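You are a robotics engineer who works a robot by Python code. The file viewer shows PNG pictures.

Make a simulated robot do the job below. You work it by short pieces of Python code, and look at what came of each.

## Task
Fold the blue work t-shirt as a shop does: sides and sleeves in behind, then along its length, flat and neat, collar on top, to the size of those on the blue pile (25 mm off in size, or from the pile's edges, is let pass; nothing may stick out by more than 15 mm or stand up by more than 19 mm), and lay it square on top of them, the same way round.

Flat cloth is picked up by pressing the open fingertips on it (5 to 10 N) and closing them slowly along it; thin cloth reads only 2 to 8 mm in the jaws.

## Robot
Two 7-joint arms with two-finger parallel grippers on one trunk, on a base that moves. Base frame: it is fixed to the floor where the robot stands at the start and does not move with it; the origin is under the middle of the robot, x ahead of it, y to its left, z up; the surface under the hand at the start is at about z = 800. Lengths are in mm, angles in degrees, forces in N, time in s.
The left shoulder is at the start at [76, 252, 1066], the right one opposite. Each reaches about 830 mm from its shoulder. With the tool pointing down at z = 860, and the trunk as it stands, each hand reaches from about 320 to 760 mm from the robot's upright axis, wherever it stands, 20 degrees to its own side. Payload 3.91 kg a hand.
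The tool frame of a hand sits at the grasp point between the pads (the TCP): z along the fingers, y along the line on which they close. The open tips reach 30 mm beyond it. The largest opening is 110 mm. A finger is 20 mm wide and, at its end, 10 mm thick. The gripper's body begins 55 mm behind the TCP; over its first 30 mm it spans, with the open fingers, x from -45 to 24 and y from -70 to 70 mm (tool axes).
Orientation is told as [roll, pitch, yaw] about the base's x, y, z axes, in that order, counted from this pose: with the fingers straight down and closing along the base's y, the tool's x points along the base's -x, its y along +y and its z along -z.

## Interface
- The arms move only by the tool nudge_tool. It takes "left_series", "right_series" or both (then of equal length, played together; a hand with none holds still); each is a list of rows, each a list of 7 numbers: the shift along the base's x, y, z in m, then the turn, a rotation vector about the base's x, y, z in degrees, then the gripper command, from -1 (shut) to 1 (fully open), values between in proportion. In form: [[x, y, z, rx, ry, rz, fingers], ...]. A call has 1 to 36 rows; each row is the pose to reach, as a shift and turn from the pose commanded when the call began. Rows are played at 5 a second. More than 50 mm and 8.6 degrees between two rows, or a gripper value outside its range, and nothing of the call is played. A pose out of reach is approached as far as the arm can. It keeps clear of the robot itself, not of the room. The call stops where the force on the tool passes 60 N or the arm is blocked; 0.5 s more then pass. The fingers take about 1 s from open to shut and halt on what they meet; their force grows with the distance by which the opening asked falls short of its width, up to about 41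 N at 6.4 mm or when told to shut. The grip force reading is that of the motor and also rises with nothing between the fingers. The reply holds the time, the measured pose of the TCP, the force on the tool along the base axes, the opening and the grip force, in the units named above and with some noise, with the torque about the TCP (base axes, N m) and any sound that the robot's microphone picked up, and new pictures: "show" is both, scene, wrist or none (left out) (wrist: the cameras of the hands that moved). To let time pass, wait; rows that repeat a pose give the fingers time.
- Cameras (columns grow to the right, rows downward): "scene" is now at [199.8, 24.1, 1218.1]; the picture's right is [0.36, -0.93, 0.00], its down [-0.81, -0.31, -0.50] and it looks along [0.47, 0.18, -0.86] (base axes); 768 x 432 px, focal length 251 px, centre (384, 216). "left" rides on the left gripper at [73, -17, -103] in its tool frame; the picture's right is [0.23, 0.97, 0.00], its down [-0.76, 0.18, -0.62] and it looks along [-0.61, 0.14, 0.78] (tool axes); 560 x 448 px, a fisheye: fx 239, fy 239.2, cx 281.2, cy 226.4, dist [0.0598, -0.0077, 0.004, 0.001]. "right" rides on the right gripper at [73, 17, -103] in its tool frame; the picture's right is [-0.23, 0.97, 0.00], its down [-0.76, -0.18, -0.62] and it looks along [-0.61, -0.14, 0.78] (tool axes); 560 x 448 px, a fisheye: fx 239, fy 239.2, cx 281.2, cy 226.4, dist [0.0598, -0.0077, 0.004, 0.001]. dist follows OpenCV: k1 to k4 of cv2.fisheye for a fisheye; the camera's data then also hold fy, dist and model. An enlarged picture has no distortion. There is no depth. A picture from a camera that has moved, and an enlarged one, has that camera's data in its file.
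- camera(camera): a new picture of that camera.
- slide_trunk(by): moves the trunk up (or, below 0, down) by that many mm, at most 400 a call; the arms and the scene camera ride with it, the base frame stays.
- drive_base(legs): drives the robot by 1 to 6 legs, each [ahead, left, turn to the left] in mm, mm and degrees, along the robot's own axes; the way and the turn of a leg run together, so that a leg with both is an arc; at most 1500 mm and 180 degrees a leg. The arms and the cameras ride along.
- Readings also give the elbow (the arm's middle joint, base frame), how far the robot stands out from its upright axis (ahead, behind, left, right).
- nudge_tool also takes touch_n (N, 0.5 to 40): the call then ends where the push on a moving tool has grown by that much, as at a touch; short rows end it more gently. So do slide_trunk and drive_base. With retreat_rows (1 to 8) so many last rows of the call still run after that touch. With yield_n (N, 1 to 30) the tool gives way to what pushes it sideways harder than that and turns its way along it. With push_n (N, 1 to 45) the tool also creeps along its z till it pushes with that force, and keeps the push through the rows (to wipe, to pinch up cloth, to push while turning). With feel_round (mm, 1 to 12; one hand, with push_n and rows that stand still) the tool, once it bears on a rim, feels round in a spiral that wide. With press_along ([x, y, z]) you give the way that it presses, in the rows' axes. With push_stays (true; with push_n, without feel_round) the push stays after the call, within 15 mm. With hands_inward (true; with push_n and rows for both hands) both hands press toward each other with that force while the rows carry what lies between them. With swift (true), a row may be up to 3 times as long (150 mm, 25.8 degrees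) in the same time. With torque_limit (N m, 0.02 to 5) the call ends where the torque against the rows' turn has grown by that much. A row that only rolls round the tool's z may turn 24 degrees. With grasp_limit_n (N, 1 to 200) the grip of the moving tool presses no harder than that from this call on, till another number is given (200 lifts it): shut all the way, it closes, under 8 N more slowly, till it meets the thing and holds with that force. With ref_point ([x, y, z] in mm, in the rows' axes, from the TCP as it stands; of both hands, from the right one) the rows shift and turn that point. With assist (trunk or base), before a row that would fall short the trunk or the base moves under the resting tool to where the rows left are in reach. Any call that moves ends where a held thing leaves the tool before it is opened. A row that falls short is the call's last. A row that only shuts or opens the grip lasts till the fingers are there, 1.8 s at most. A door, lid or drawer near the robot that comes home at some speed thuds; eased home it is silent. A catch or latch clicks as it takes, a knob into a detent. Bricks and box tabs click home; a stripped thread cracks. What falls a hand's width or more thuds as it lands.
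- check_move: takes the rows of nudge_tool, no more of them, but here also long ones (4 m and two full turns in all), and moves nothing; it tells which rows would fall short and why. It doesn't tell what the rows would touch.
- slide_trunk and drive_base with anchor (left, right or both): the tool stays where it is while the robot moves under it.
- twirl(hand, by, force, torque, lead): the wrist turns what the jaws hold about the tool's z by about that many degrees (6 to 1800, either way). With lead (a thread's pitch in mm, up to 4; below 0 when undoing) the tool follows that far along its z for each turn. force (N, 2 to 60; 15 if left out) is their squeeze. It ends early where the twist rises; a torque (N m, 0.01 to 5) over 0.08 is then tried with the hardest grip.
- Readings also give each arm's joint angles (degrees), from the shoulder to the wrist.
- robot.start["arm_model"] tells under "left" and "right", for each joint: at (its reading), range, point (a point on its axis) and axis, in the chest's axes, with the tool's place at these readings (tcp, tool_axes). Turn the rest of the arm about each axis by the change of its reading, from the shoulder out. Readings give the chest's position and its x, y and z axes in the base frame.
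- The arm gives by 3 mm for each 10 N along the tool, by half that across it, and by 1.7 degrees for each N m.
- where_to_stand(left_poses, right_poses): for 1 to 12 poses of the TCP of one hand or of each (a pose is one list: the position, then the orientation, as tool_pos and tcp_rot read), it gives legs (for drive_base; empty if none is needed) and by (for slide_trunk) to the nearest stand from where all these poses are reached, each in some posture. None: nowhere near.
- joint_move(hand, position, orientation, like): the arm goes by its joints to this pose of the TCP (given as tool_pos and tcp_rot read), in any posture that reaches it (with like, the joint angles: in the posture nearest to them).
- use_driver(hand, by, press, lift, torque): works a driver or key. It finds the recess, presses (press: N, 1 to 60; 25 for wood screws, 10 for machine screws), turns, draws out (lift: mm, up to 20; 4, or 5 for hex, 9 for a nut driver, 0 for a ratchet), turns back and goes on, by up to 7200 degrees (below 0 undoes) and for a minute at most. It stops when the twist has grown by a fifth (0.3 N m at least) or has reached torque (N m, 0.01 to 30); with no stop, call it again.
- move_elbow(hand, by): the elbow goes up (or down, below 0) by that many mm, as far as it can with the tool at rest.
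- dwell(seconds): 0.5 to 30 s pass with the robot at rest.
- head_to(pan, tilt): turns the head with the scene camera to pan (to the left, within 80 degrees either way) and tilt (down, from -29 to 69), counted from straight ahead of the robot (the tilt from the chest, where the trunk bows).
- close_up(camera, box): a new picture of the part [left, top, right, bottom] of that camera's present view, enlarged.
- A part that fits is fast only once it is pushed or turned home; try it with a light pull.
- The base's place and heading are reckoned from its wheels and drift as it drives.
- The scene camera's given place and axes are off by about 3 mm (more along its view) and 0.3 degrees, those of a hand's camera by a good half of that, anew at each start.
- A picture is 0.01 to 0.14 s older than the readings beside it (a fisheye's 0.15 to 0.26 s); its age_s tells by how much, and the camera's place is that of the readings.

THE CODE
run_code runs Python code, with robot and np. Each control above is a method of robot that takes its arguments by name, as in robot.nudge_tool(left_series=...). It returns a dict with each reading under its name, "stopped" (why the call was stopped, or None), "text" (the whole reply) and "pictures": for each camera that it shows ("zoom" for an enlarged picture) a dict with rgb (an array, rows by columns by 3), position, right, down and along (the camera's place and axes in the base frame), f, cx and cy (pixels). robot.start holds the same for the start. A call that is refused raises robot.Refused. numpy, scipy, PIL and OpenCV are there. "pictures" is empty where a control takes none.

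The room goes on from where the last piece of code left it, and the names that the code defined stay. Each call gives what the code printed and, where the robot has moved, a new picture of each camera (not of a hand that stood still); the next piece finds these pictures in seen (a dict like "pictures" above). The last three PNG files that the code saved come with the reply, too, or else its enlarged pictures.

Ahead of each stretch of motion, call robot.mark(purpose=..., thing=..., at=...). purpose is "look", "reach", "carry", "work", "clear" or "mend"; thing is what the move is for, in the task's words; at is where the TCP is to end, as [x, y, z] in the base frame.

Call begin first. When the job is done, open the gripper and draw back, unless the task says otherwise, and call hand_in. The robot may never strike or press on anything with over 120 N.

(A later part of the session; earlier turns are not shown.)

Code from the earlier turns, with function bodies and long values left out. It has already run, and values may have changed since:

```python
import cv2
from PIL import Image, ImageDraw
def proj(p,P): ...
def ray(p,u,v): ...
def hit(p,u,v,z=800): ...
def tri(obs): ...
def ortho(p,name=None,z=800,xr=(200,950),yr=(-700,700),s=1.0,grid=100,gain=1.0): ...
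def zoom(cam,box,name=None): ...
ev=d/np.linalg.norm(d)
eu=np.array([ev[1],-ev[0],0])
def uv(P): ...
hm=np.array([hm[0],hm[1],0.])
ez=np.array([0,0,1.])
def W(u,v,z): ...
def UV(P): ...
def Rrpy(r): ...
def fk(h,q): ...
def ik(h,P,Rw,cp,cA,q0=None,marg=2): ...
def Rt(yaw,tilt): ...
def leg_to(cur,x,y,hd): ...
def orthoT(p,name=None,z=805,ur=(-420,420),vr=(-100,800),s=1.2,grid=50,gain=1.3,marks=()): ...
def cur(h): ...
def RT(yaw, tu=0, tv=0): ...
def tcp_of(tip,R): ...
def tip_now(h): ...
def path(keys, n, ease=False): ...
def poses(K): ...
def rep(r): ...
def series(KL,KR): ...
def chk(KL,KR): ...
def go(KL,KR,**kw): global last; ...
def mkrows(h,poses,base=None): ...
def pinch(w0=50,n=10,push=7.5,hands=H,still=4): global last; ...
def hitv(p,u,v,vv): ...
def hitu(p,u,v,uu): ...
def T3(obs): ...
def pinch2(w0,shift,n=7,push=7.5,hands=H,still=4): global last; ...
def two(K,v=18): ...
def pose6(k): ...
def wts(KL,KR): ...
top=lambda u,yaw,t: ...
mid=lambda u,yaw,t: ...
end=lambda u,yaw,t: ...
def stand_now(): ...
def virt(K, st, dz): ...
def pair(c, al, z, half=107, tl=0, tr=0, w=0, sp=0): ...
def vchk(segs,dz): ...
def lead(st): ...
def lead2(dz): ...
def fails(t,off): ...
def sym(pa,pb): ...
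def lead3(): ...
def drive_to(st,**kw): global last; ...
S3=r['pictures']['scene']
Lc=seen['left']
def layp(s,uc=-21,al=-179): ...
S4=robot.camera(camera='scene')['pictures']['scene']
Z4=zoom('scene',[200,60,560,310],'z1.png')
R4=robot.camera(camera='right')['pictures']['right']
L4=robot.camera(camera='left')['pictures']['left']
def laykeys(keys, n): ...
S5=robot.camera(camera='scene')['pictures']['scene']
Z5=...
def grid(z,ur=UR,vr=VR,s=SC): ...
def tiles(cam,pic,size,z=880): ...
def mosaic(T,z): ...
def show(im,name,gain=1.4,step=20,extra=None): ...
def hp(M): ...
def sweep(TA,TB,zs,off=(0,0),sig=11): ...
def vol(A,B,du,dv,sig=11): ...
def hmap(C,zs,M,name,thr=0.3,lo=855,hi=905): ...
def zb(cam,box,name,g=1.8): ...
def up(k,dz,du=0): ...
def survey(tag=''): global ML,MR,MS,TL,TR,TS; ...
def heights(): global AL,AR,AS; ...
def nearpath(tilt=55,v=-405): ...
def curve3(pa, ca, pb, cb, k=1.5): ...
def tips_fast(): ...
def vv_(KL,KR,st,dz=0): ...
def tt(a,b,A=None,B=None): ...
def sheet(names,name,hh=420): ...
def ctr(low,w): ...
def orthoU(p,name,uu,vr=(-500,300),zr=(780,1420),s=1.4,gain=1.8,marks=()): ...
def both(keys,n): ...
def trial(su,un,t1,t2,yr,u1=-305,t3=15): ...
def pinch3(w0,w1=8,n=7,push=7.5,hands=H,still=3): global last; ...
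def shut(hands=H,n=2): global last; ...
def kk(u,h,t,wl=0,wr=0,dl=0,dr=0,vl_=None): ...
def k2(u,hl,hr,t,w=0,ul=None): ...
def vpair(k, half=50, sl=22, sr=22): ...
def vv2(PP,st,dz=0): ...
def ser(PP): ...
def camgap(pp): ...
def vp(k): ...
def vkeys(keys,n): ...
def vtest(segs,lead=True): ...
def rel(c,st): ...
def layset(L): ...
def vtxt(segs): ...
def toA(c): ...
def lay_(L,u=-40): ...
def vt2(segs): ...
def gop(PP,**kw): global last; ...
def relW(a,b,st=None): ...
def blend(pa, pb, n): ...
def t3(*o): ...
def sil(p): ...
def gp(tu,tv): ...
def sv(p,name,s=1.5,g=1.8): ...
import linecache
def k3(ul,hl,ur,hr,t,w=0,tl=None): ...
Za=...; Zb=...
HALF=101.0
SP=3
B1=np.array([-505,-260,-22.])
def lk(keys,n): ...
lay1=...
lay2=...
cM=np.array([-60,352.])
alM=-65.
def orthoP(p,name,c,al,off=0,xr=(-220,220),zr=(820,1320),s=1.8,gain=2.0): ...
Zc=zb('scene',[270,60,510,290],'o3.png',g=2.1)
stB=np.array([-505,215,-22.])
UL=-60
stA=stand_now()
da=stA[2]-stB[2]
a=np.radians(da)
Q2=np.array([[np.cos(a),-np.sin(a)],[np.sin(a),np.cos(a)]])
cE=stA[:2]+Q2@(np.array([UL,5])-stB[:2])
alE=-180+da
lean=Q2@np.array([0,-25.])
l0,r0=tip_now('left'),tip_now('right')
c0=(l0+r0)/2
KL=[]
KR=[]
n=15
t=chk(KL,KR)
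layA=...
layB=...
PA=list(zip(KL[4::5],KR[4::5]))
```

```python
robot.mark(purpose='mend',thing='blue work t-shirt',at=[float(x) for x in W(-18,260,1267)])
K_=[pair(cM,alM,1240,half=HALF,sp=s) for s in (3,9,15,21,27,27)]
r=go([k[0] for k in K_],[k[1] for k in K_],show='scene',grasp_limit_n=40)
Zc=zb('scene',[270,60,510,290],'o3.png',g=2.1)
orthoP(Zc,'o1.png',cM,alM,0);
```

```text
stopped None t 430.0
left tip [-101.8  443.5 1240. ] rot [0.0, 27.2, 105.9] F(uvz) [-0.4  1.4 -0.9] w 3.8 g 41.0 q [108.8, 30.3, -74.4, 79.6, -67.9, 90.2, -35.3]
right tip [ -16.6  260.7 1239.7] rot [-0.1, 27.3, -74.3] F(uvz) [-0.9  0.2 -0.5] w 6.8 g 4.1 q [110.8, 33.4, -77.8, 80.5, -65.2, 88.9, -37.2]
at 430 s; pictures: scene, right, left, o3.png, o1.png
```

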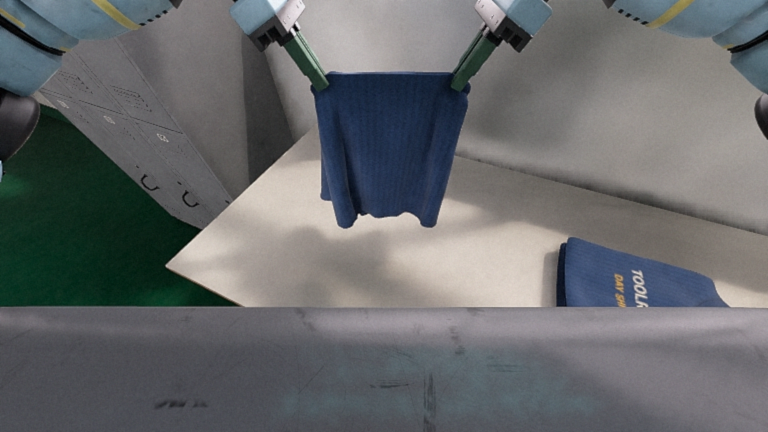

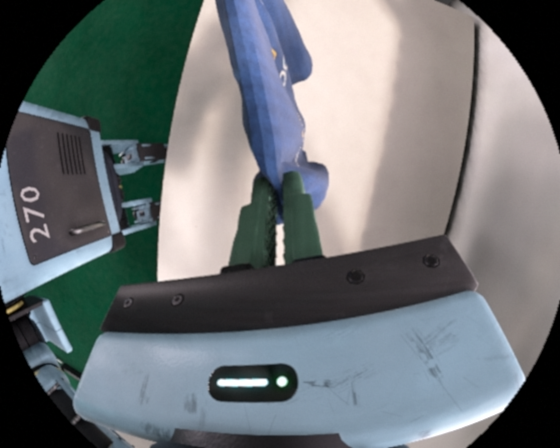

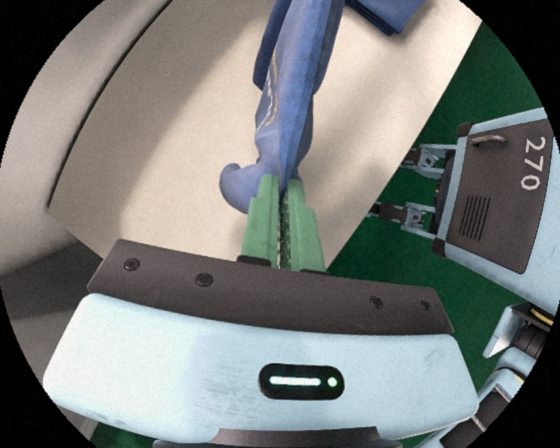

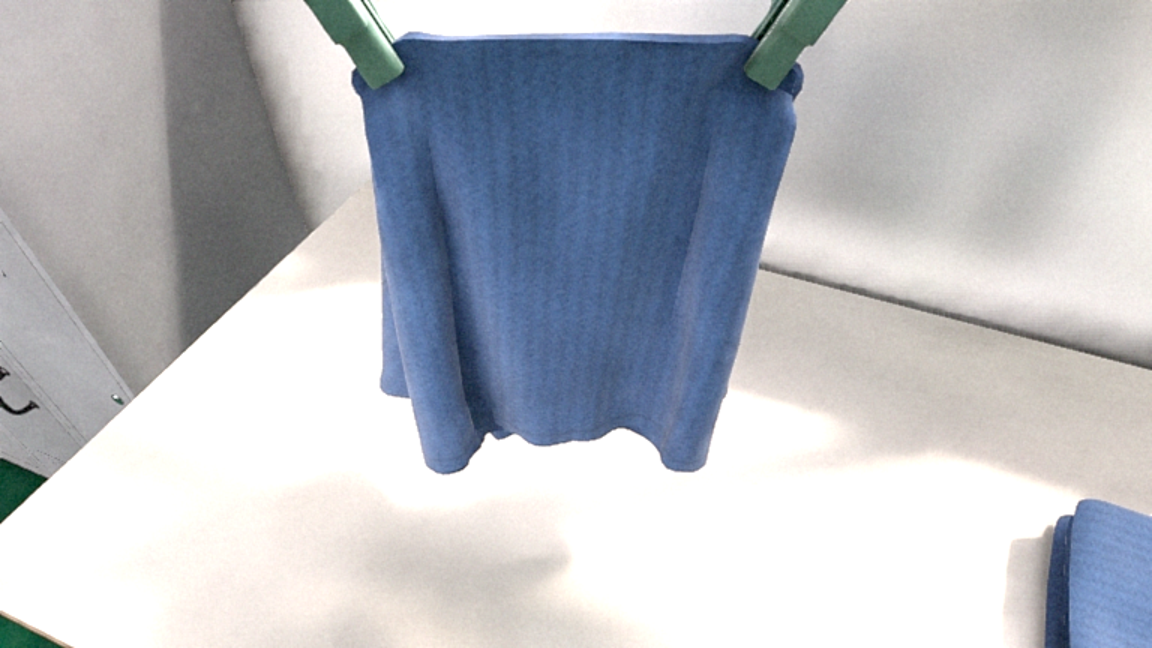

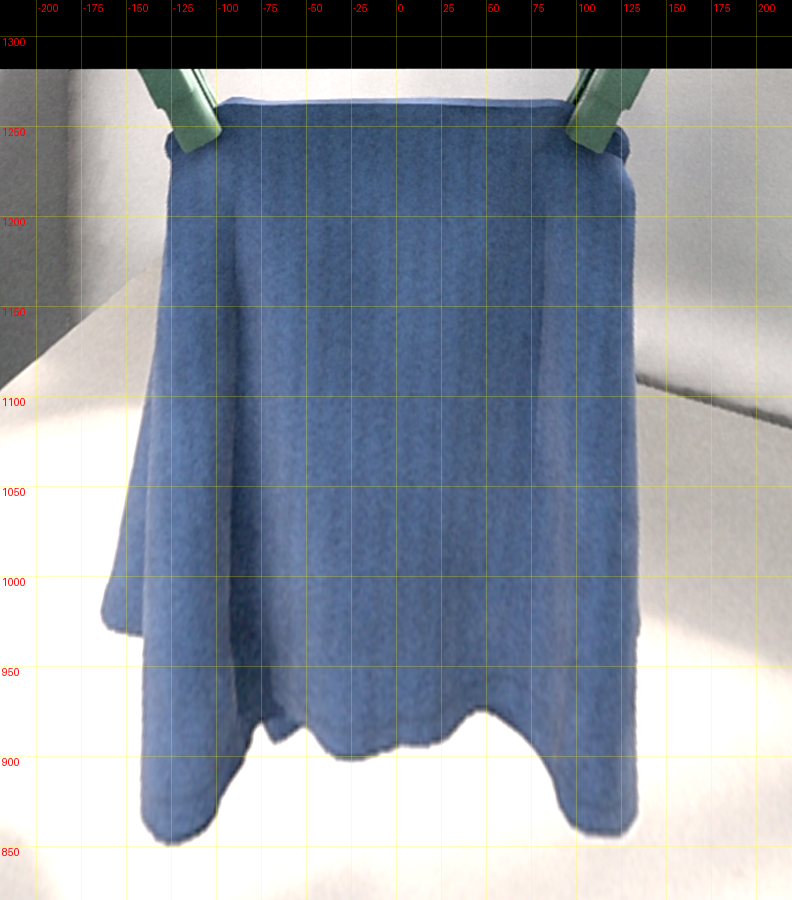

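```python
Za=zb('left',[180,0,380,230],'o1.png'); Zb=zb('right',[190,0,390,230],'o2.png')
dM=np.array([np.cos(np.radians(alM)),np.sin(np.radians(alM))]); nM=np.array([-dM[1],dM[0]])
def xy(P): P=UV(P); return (round((P[:2]-cM)@dM),round((P[:2]-cM)@nM),round(P[2]))
Lx=robot.camera(camera='left')['pictures']['left']; Rx=robot.camera(camera='right')['pictures']['right']
print('cams',xy(Zc['position']),xy(Lx['position']),xy(Rx['position']))
for z in (920,940,960):
    print(z,'L',[xy(hit(Lx,a,b,z)) for a,b in ((221,180),(230,164),(246,212),(254,82))],'R',[xy(hit(Rx,a,b,z)) for a,b in ((328,180),(318,163),(314,208),(310,78))],'S',[xy(hit(Zc,a/1.5,b/1.5,z)) for a,b in ((381,388),(727,395),(428,465),(705,465))])
```

```text
cams (-9, -410, 1432) (-97, 17, 1392) (98, 18, 1391)
920 L [(-118, 83, 920), (-84, 72, 920), (-171, 23, 920), (87, 60, 920)] R [(112, 58, 920), (76, 45, 920), (161, 21, 920), (-95, 66, 920)] S [(-183, 53, 920), (153, 45, 920), (-127, -39, 920), (121, -39, 920)]
940 L [(-117, 80, 940), (-84, 69, 940), (-168, 23, 940), (79, 58, 940)] R [(111, 56, 940), (77, 44, 940), (158, 21, 940), (-87, 64, 940)] S [(-176, 35, 940), (146, 27, 940), (-122, -54, 940), (116, -53, 940)]
960 L [(-116, 78, 960), (-85, 67, 960), (-165, 23, 960), (71, 56, 960)] R [(111, 54, 960), (78, 43, 960), (156, 20, 960), (-79, 62, 960)] S [(-170, 17, 960), (140, 9, 960), (-118, -68, 960), (111, -68, 960)]
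at 431 s; pictures: o1.png, o2.png
```

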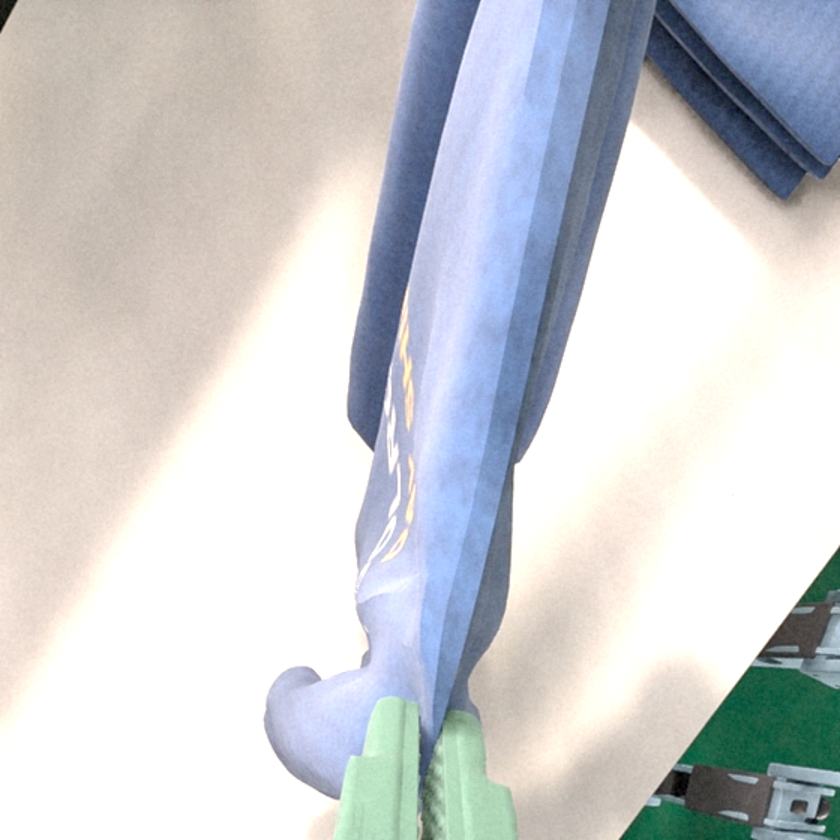

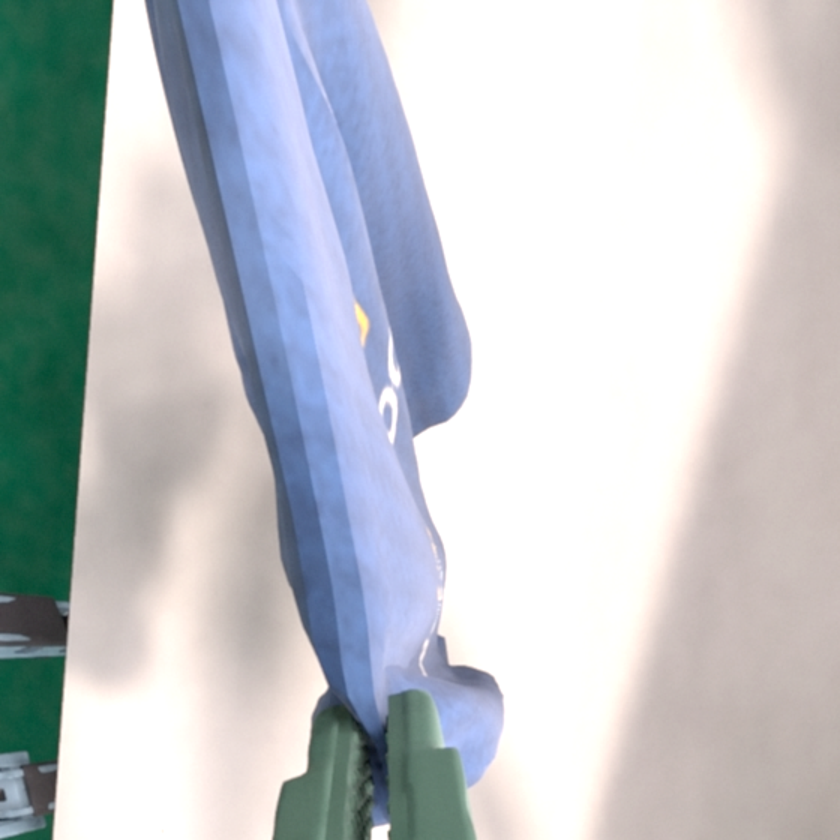

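```python
def gm(a): return Image.fromarray(np.clip((a/255.)**0.65*255*1.35,0,255).astype(np.uint8))
O=Image.new('RGB',(1680,900))
for i,nm in enumerate(('Lc','L4','R4')):
    O.paste(gm(globals()[nm]['rgb']),(i*560,0))
O.paste(gm(Z4['rgb']),(0,450)); O.paste(gm(S4['rgb']),(800,450))
O.save('o1.png')
print(UV(Z4['position']),UV(L4['position']),UV(R4['position']),UV(Lc['position']))
print('far hem',T3([(Z4,352,208),(L4,378,148)]))
print('near hem',T3([(Z4,400,305),(L4,427,35)]),T3([(Z4,414,321),(L4,419,42)]))
print('near shoulder',hitu(Z4,481,304,-150),hitu(Z4,481,304,-130))
O=Image.new('RGB',(1536,864)); O.paste(gm(S3['rgb']),(0,0)); O.paste(gm(Z5['rgb']),(768,0)); O.paste(gm(S5['rgb']),(0,432)); O.save('o2.png')
```

```text
[-420.5 -302.5 1431.1] [   7.9 -447.  1368.2] [ -54.2 -506.1 1372.5] [-215.2  346.9 1329.7]
far hem (array([  95.7, -437. ,  922.6]), array([6.1, 6.1]))
near hem (array([-116.5, -434. ,  926.5]), array([6.2, 6.2])) (array([-116.3, -448.5,  874.2]), array([14.8, 14.8]))
near shoulder [-150.  -554.   907.8] [-130.  -572.6  869.1]
at 431 s; pictures: o1.png, o2.png
```

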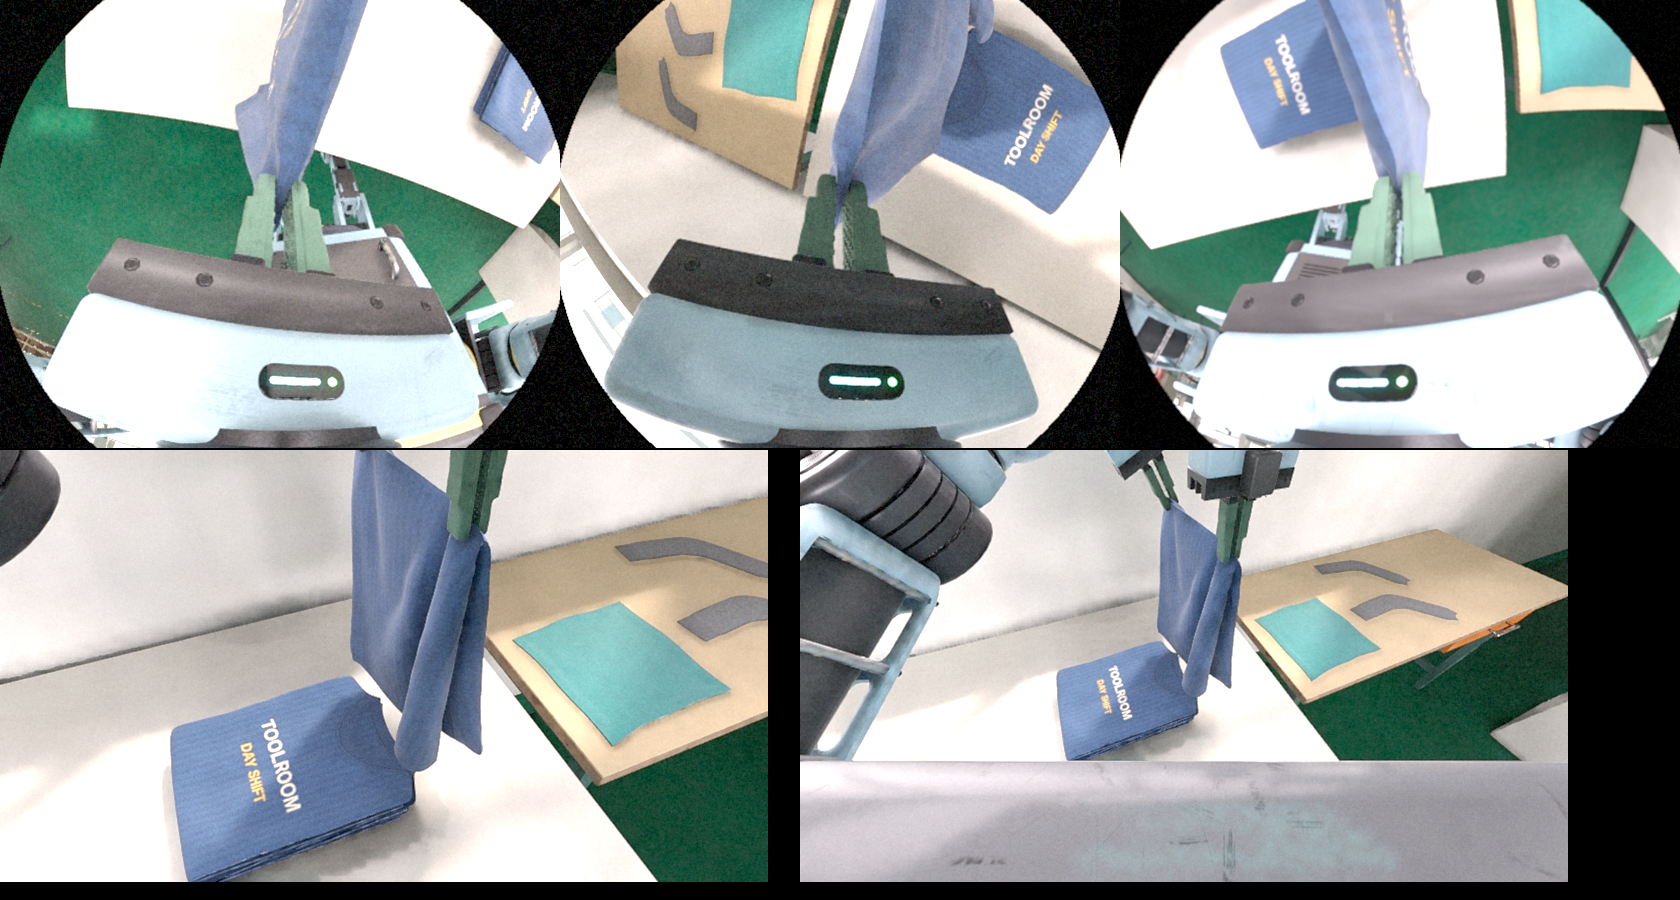

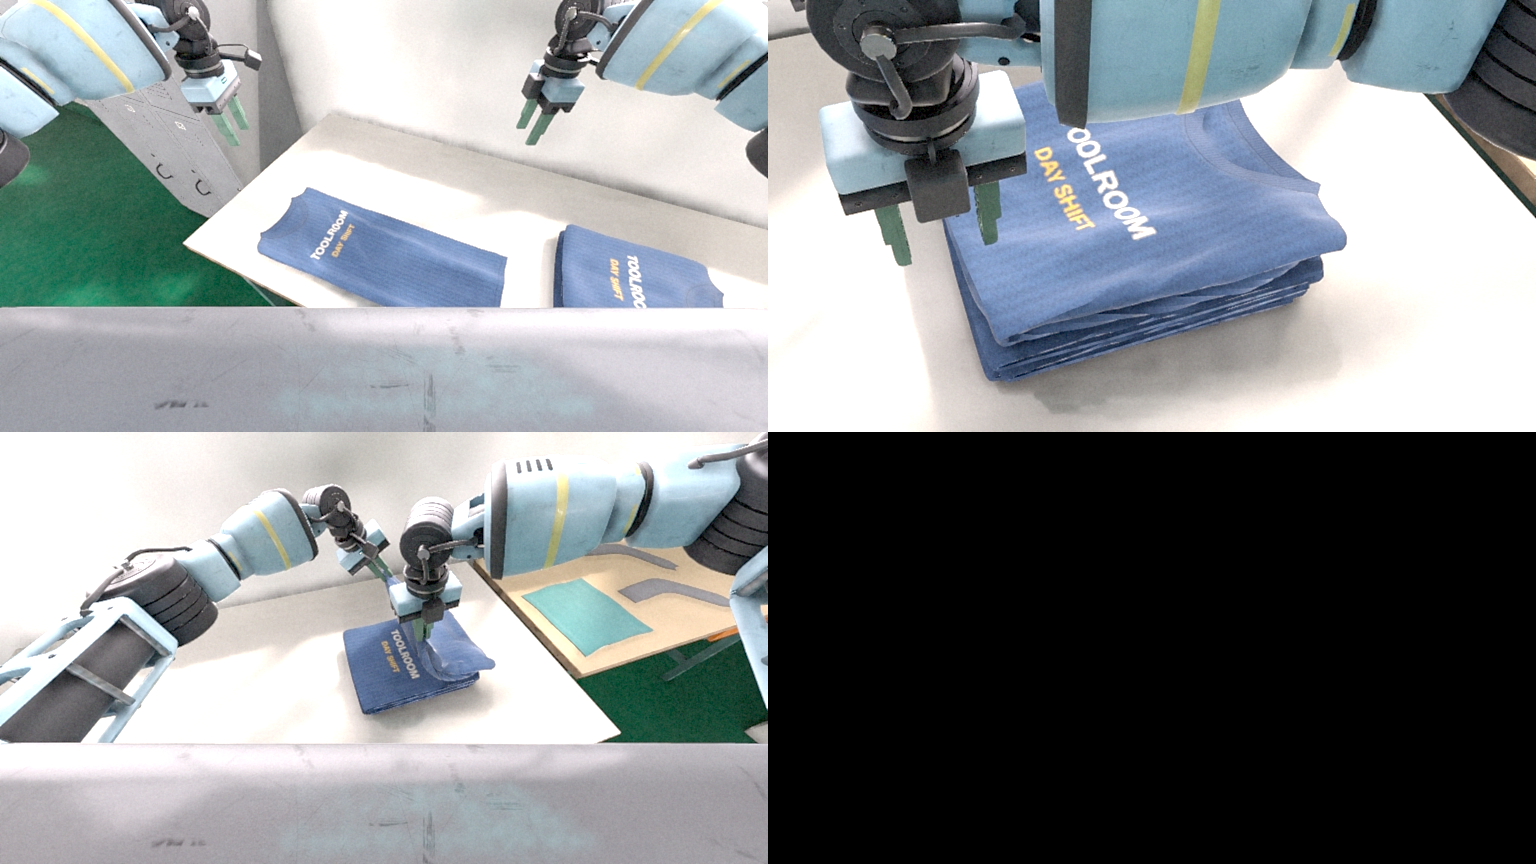

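```python
out=[]
for i in range(8,38):
    s=''.join(linecache.cache['code%d'%i][2])
    if 'go(' in s or 'nudge_tool' in s:
        out.append('----- %d\n'%i+'\n'.join(l[:230] for l in s.strip().splitlines() if ('path(' in l or 'push_n' in l or 'pinch' in l or 'mark' in l) and 'ortho' not in l)[:520])
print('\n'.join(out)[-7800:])
```

```text
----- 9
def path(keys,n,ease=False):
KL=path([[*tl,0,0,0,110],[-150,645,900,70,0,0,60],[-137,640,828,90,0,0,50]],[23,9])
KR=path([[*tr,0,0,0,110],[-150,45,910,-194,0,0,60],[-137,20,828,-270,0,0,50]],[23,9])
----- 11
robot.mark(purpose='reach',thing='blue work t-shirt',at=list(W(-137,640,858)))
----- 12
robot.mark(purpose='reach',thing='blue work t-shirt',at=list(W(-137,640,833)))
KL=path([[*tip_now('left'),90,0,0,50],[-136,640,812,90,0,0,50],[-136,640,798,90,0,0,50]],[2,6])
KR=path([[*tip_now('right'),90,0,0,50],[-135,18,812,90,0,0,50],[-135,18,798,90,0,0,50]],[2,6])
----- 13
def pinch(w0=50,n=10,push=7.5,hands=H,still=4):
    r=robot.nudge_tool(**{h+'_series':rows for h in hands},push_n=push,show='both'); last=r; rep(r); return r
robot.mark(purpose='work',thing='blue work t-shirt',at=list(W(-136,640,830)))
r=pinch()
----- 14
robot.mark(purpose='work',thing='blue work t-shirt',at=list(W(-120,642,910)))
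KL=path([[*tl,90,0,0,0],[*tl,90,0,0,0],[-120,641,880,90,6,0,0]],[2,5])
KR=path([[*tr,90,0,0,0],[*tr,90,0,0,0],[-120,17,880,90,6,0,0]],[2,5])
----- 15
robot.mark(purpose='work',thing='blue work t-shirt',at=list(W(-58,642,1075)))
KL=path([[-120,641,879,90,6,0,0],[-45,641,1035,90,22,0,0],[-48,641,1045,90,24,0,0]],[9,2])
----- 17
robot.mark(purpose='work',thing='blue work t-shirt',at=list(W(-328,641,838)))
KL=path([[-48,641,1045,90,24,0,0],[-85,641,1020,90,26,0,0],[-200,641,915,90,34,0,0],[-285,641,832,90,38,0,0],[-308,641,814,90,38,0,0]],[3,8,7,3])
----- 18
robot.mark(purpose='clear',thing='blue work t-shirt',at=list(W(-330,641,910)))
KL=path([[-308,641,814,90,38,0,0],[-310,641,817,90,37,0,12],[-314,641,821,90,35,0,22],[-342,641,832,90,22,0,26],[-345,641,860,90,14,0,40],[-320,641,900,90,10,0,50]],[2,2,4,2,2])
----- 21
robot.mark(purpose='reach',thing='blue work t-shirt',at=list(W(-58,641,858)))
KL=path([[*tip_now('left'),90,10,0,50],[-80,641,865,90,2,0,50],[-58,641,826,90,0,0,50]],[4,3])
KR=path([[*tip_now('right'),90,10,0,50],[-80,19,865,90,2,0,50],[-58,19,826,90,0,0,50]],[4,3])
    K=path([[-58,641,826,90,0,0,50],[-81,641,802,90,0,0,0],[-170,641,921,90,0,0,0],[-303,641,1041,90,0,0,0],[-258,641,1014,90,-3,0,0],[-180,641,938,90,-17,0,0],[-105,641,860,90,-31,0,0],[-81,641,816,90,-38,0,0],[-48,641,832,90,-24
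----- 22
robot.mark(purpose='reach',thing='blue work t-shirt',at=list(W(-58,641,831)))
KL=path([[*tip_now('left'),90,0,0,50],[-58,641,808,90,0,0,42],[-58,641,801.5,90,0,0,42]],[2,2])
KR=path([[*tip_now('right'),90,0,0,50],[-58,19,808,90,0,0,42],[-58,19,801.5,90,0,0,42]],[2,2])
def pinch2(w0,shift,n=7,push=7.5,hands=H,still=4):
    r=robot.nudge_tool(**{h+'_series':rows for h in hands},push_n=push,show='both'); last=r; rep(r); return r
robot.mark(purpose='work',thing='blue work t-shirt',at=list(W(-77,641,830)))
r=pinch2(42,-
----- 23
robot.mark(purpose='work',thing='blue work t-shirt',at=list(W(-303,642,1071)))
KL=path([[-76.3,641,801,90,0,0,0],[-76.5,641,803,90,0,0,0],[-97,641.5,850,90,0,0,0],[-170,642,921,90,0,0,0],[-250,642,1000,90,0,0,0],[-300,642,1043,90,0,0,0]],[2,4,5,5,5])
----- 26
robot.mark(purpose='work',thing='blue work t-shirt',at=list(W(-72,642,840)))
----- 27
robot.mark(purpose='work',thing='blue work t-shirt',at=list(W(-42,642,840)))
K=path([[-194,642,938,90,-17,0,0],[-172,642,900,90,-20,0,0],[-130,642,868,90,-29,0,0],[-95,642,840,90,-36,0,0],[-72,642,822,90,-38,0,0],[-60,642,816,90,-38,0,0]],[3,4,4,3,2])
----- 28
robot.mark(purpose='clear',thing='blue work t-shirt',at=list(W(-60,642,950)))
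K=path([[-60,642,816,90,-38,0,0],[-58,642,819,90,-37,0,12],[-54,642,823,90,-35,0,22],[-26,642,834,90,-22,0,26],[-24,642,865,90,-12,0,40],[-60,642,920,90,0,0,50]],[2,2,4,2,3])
at 431 s; pictures: none, as the robot has not moved
```

```python
l0,r0=tip_now('left'),tip_now('right'); c0=(l0+r0)/2
KL=[];KR=[]; n=15
for i in range(1,n+1):
    x=i/n; f=0.5*x+0.5*(3*x*x-2*x**3)
    L,Rr=pair(c0[:2]+(cE-c0[:2])*f,alM+(alE-alM)*f,c0[2]+(1185-c0[2])*f,half=HALF,sp=27+(SP-27)*min(1,x*1.3))
    L[4]+=lean[0]*f; L[5]+=lean[1]*f
    KL.append(L);KR.append(Rr)
t=chk(KL,KR)
if 'every row' in t:
    robot.mark(purpose='mend',thing='blue work t-shirt',at=[float(x) for x in W(UL,372,860)])
    r=go(KL,KR,show='none',grasp_limit_n=200)
    r=drive_to(stB)
    c0=(tip_now('left')+tip_now('right'))/2
    PP=lk([[*c0,-180,25,0,0]]+layA[1:],[2,3,3,3]); KL=[p[0] for p in PP]; KR=[p[1] for p in PP]
    t=chk(KL,KR)
    if 'every row' in t and r['stopped'] is None:
        r=go(KL,KR,show='scene')
```

```text
every row is in reach
stopped None t 435.1
left tip [   5.2  408.1 1185.3] rot [-25.2, 3.0, 37.5] F(uvz) [-1.4  0.3 -0.1] w 3.6 g 41.1 q [104.0, 12.8, -74.8, 59.1, -81.9, 84.4, -110.0]
right tip [-131.7  259.9 1185.6] rot [0.0, 2.9, -142.1] F(uvz) [-0.3  0.2 -0.4] w 4.5 g 41.2 q [123.6, 24.1, -94.6, 102.4, -68.7, 89.3, 55.5]
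leg [ 16.5  65.7 -47.1]
stopped None t 438.0
left tip [  41.9    2.9 1185.5] rot [-25.2, 3.0, -9.8] F(uvz) [-1.   1.1 -0.2] w 3.6 g 40.9 q [104.0, 12.7, -74.8, 59.0, -81.9, 84.4, -110.1]
right tip [-159.9    3.  1186.5] rot [0.0, 2.9, 170.6] F(uvz) [ 0.   0.5 -0.8] w 4.5 g 41.0 q [123.6, 24.2, -94.5, 102.3, -68.7, 89.4, 55.4]
stand [-502.6  209.2  -22.5]
every row is in reach
stopped None t 441.1
left tip [  37.1  198.6 1029.5] rot [-32.9, 2.8, -10.1] F(uvz) [-0.7  0.8  0. ] w 3.6 g 41.0 q [80.7, 51.8, -72.4, 97.2, -83.3, 66.3, -117.5]
right tip [-165.   198.5 1029.3] rot [5.1, 2.9, 170.8] F(uvz) [0.1 0.5 0. ] w 4.5 g 41.3 q [112.6, -9.5, -103.5, 93.8, -80.5, 78.1, 78.6]
at 441 s; pictures: scene, right, left
```

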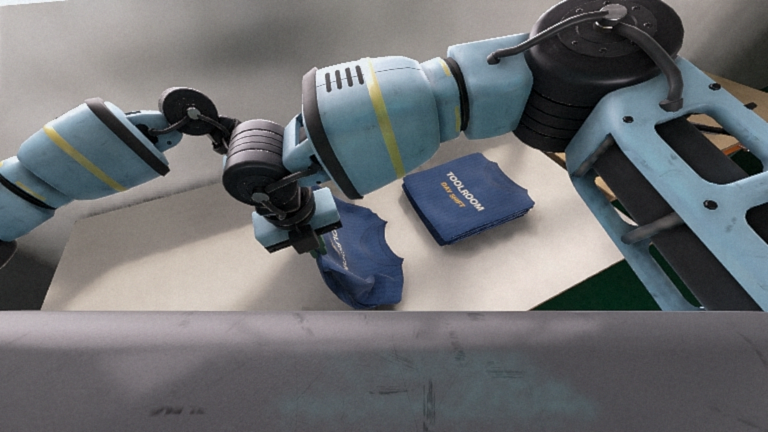

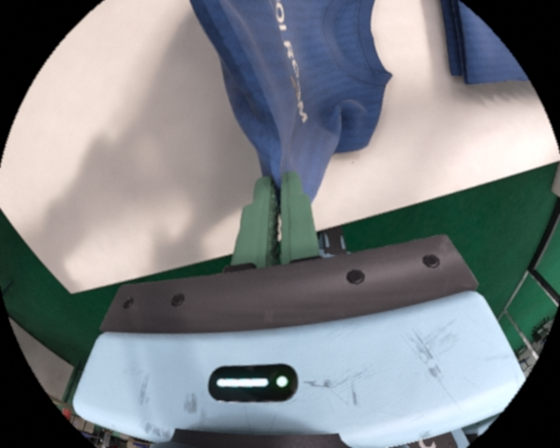

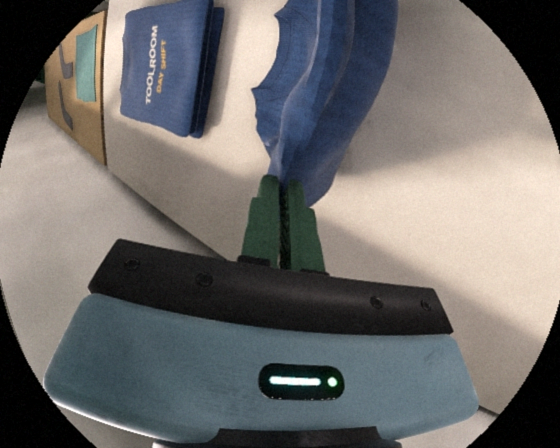

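```python
r=drive_to([-503,445,-18],anchor='both')
c0=(tip_now('left')+tip_now('right'))/2
PP=lk([[*c0,-180,33,5,0],[UL-6,262,972,-180,36,14,0],[UL-8,322,905,-180,38,24,0],[UL-8,372,832,-180,38,28,0],[UL-8,376,824,-180,38,28,0],[UL-8,376,825,-180,38,28,24],[UL-8,398,856,-180,28,20,30],[UL-8,402,900,-180,18,10,40]],[3,3,3,1,3,2,2]); KL=[p[0] for p in PP]; KR=[p[1] for p in PP]
t=chk(KL,KR)
if 'every row' in t and r['stopped'] is None:
    r=go(KL,KR,show='both')
s=''.join(linecache.cache['code139'][2]); print(s[650:]); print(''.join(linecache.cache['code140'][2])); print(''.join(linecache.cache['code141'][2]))
```

```text
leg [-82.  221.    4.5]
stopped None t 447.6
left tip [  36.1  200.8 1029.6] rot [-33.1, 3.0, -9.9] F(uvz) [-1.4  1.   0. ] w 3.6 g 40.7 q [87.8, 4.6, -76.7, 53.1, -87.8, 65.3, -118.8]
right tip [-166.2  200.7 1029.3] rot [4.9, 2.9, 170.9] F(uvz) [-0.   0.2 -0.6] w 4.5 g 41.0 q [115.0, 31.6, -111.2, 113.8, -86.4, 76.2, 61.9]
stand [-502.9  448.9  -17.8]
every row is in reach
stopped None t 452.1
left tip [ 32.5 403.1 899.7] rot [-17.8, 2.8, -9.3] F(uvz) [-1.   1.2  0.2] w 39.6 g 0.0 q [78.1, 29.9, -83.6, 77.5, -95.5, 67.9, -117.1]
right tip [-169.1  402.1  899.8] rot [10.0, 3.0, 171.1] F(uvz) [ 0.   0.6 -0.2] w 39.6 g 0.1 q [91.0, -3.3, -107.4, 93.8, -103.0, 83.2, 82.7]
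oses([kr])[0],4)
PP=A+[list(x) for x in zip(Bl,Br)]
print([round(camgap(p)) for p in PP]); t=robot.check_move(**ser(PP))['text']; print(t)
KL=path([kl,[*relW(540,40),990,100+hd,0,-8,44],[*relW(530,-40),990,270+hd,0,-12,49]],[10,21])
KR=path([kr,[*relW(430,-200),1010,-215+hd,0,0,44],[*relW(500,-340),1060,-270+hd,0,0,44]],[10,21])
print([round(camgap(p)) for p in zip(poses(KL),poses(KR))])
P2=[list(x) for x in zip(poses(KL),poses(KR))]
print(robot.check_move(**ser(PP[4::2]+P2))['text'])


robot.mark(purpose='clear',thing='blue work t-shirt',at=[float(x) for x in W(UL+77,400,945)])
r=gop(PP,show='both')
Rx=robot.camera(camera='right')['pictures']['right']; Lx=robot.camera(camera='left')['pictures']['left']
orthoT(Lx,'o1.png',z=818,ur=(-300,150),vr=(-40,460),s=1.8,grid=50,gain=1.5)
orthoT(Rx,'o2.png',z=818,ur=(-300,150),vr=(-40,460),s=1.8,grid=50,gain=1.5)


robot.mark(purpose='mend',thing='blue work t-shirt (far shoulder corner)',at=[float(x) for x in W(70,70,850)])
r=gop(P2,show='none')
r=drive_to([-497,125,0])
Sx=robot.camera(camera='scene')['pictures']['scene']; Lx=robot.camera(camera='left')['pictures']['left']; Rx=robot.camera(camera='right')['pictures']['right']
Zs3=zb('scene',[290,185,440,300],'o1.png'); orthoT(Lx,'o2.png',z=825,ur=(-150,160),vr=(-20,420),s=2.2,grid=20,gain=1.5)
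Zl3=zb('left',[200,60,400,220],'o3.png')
at 452 s; pictures: scene, right, left
```

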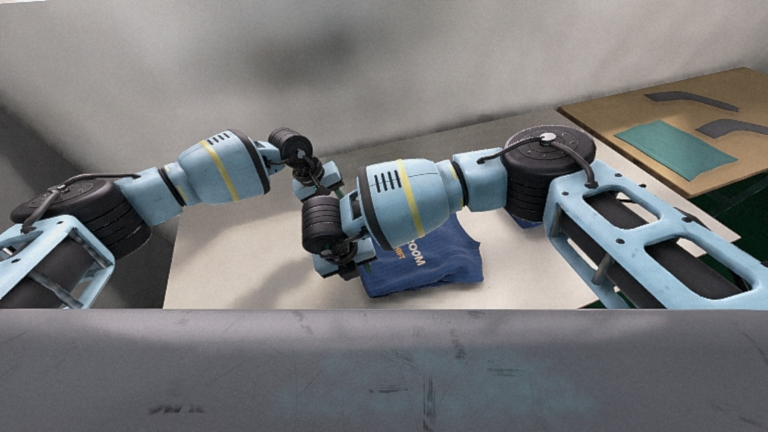

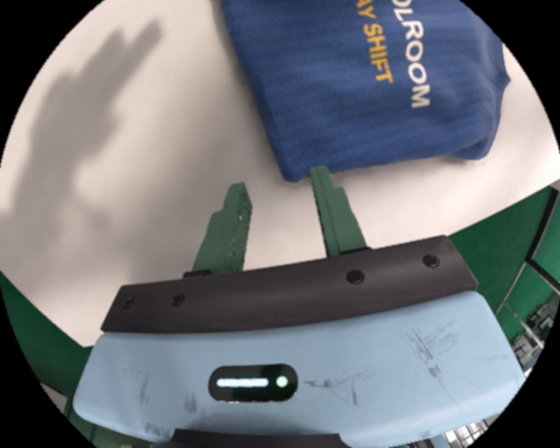

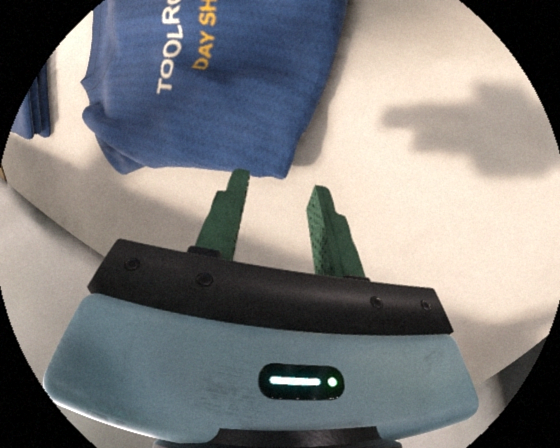

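```python
Rx=robot.camera(camera='right')['pictures']['right']; Lx=robot.camera(camera='left')['pictures']['left']
orthoT(Lx,'o1.png',z=820,ur=(-300,200),vr=(-60,460),s=1.6,grid=50,gain=1.5)
orthoT(Rx,'o2.png',z=820,ur=(-300,200),vr=(-60,460),s=1.6,grid=50,gain=1.5)
hd=stand_now()[2]
kl=[*tip_now('left'),0,-3,-18,40]; kr=[*tip_now('right'),-180,3,-10,40]
KL=path([kl,[*relW(540,40),990,100+hd,0,-8,44],[*relW(530,-40),990,270+hd,0,-12,49]],[15,21])
KR=path([kr,[*relW(430,-200),1010,-215+hd,0,0,44],[*relW(500,-340),1060,-270+hd,0,0,44]],[15,21])
print([round(camgap(p)) for p in zip(poses(KL),poses(KR))])
t=chk(KL,KR)
```

```text
[17, 25, 36, 48, 62, 75, 73, 74, 76, 81, 87, 96, 107, 120, 135, 148, 164, 169, 169, 171, 175, 180, 186, 195, 205, 216, 229, 243, 258, 273, 290, 306, 323, 340, 356, 372]
every row is in reach
at 452 s; pictures: scene, o1.png, o2.png
```

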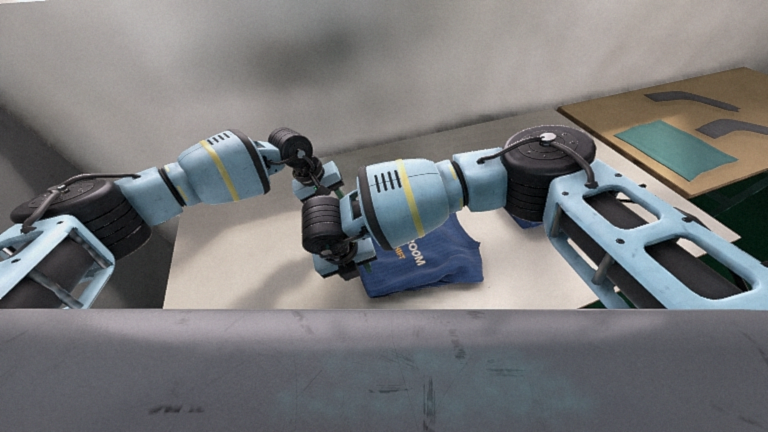

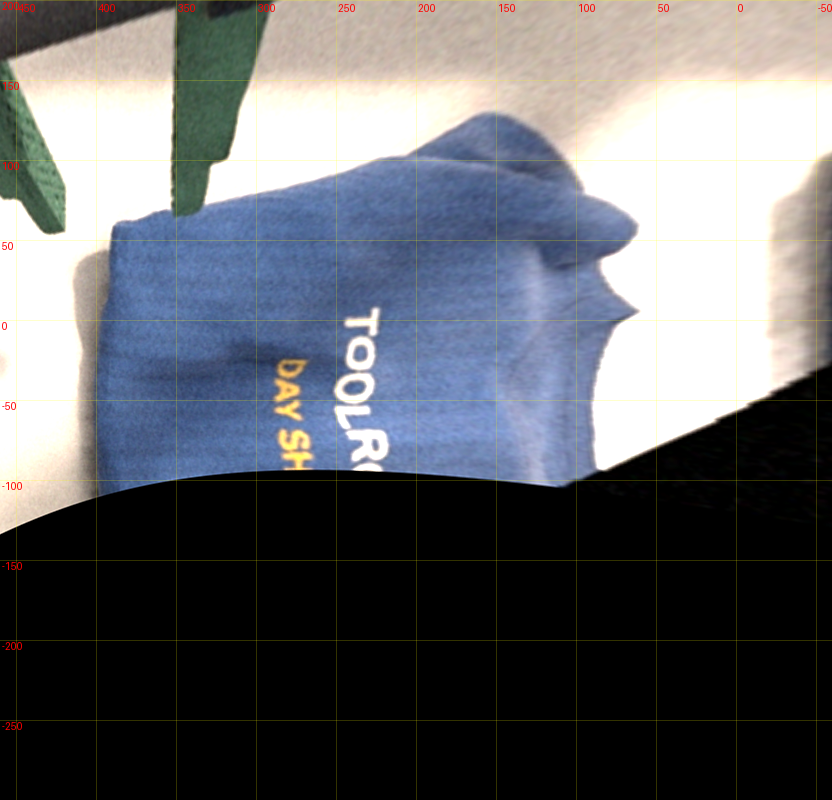

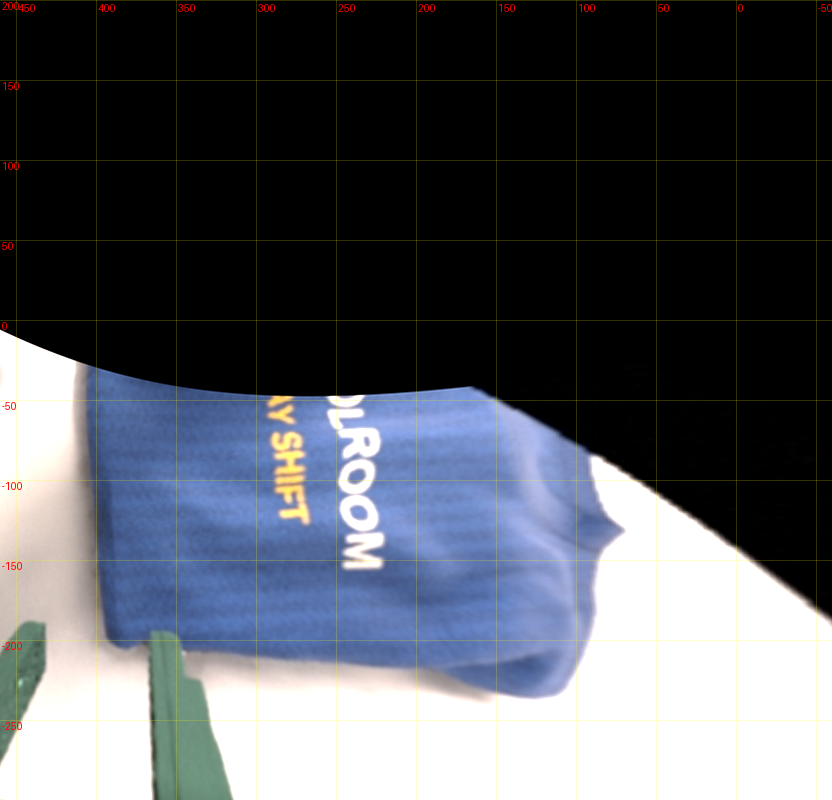

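```python
robot.mark(purpose='mend',thing='blue work t-shirt',at=[float(x) for x in W(55,85,850)])
r=go(KL,KR,show='none')
r=drive_to([-497,125,0])
Zs4=zb('scene',[320,170,460,270],'o1.png',g=2.0)
Zl4=zb('left',[190,40,390,220],'o2.png',g=1.8)
Zr3=zb('right',[130,130,330,300],'o3.png',g=1.8)
print(UV(Zr3['position']),UV(Zl4['position']),UV(Zs4['position']))
```

```text
stopped None t 459.8
left tip [ -9.4 248.6 989.9] rot [3.4, -11.2, -117.3] F(uvz) [ 1.6  1.1 -0.6] w 48.6 g 0.0 q [83.9, 3.6, -74.2, 63.7, -106.2, 85.3, 146.9]
right tip [-131.1  -28.1 1060.2] rot [0.2, 0.0, 63.2] F(uvz) [-0.   0.9  0.3] w 42.6 g 0.0 q [104.8, 51.5, -95.5, 86.9, -85.8, 90.0, 125.2]
leg [  56.1 -320.4   17.8]
stopped None t 463.0
left tip [ 34.   86.4 989.9] rot [3.4, -11.2, -99.7] F(uvz) [ 1.1  1.5 -0.4] w 48.6 g 0.0 q [83.9, 3.6, -74.3, 63.8, -106.2, 85.3, 146.8]
right tip [   4.1 -213.  1060.2] rot [0.2, 0.0, 81.2] F(uvz) [-0.5  0.1  0.2] w 42.6 g 0.0 q [104.8, 51.4, -95.4, 86.9, -85.8, 90.0, 125.1]
stand [-505.1  125.9   -0.1]
[ -11.8 -285.8 1192.8] [   9.6  183.3 1105.5] [-409.7  125.6 1431.9]
at 463 s; pictures: scene, right, left, o1.png, o2.png, o3.png
```

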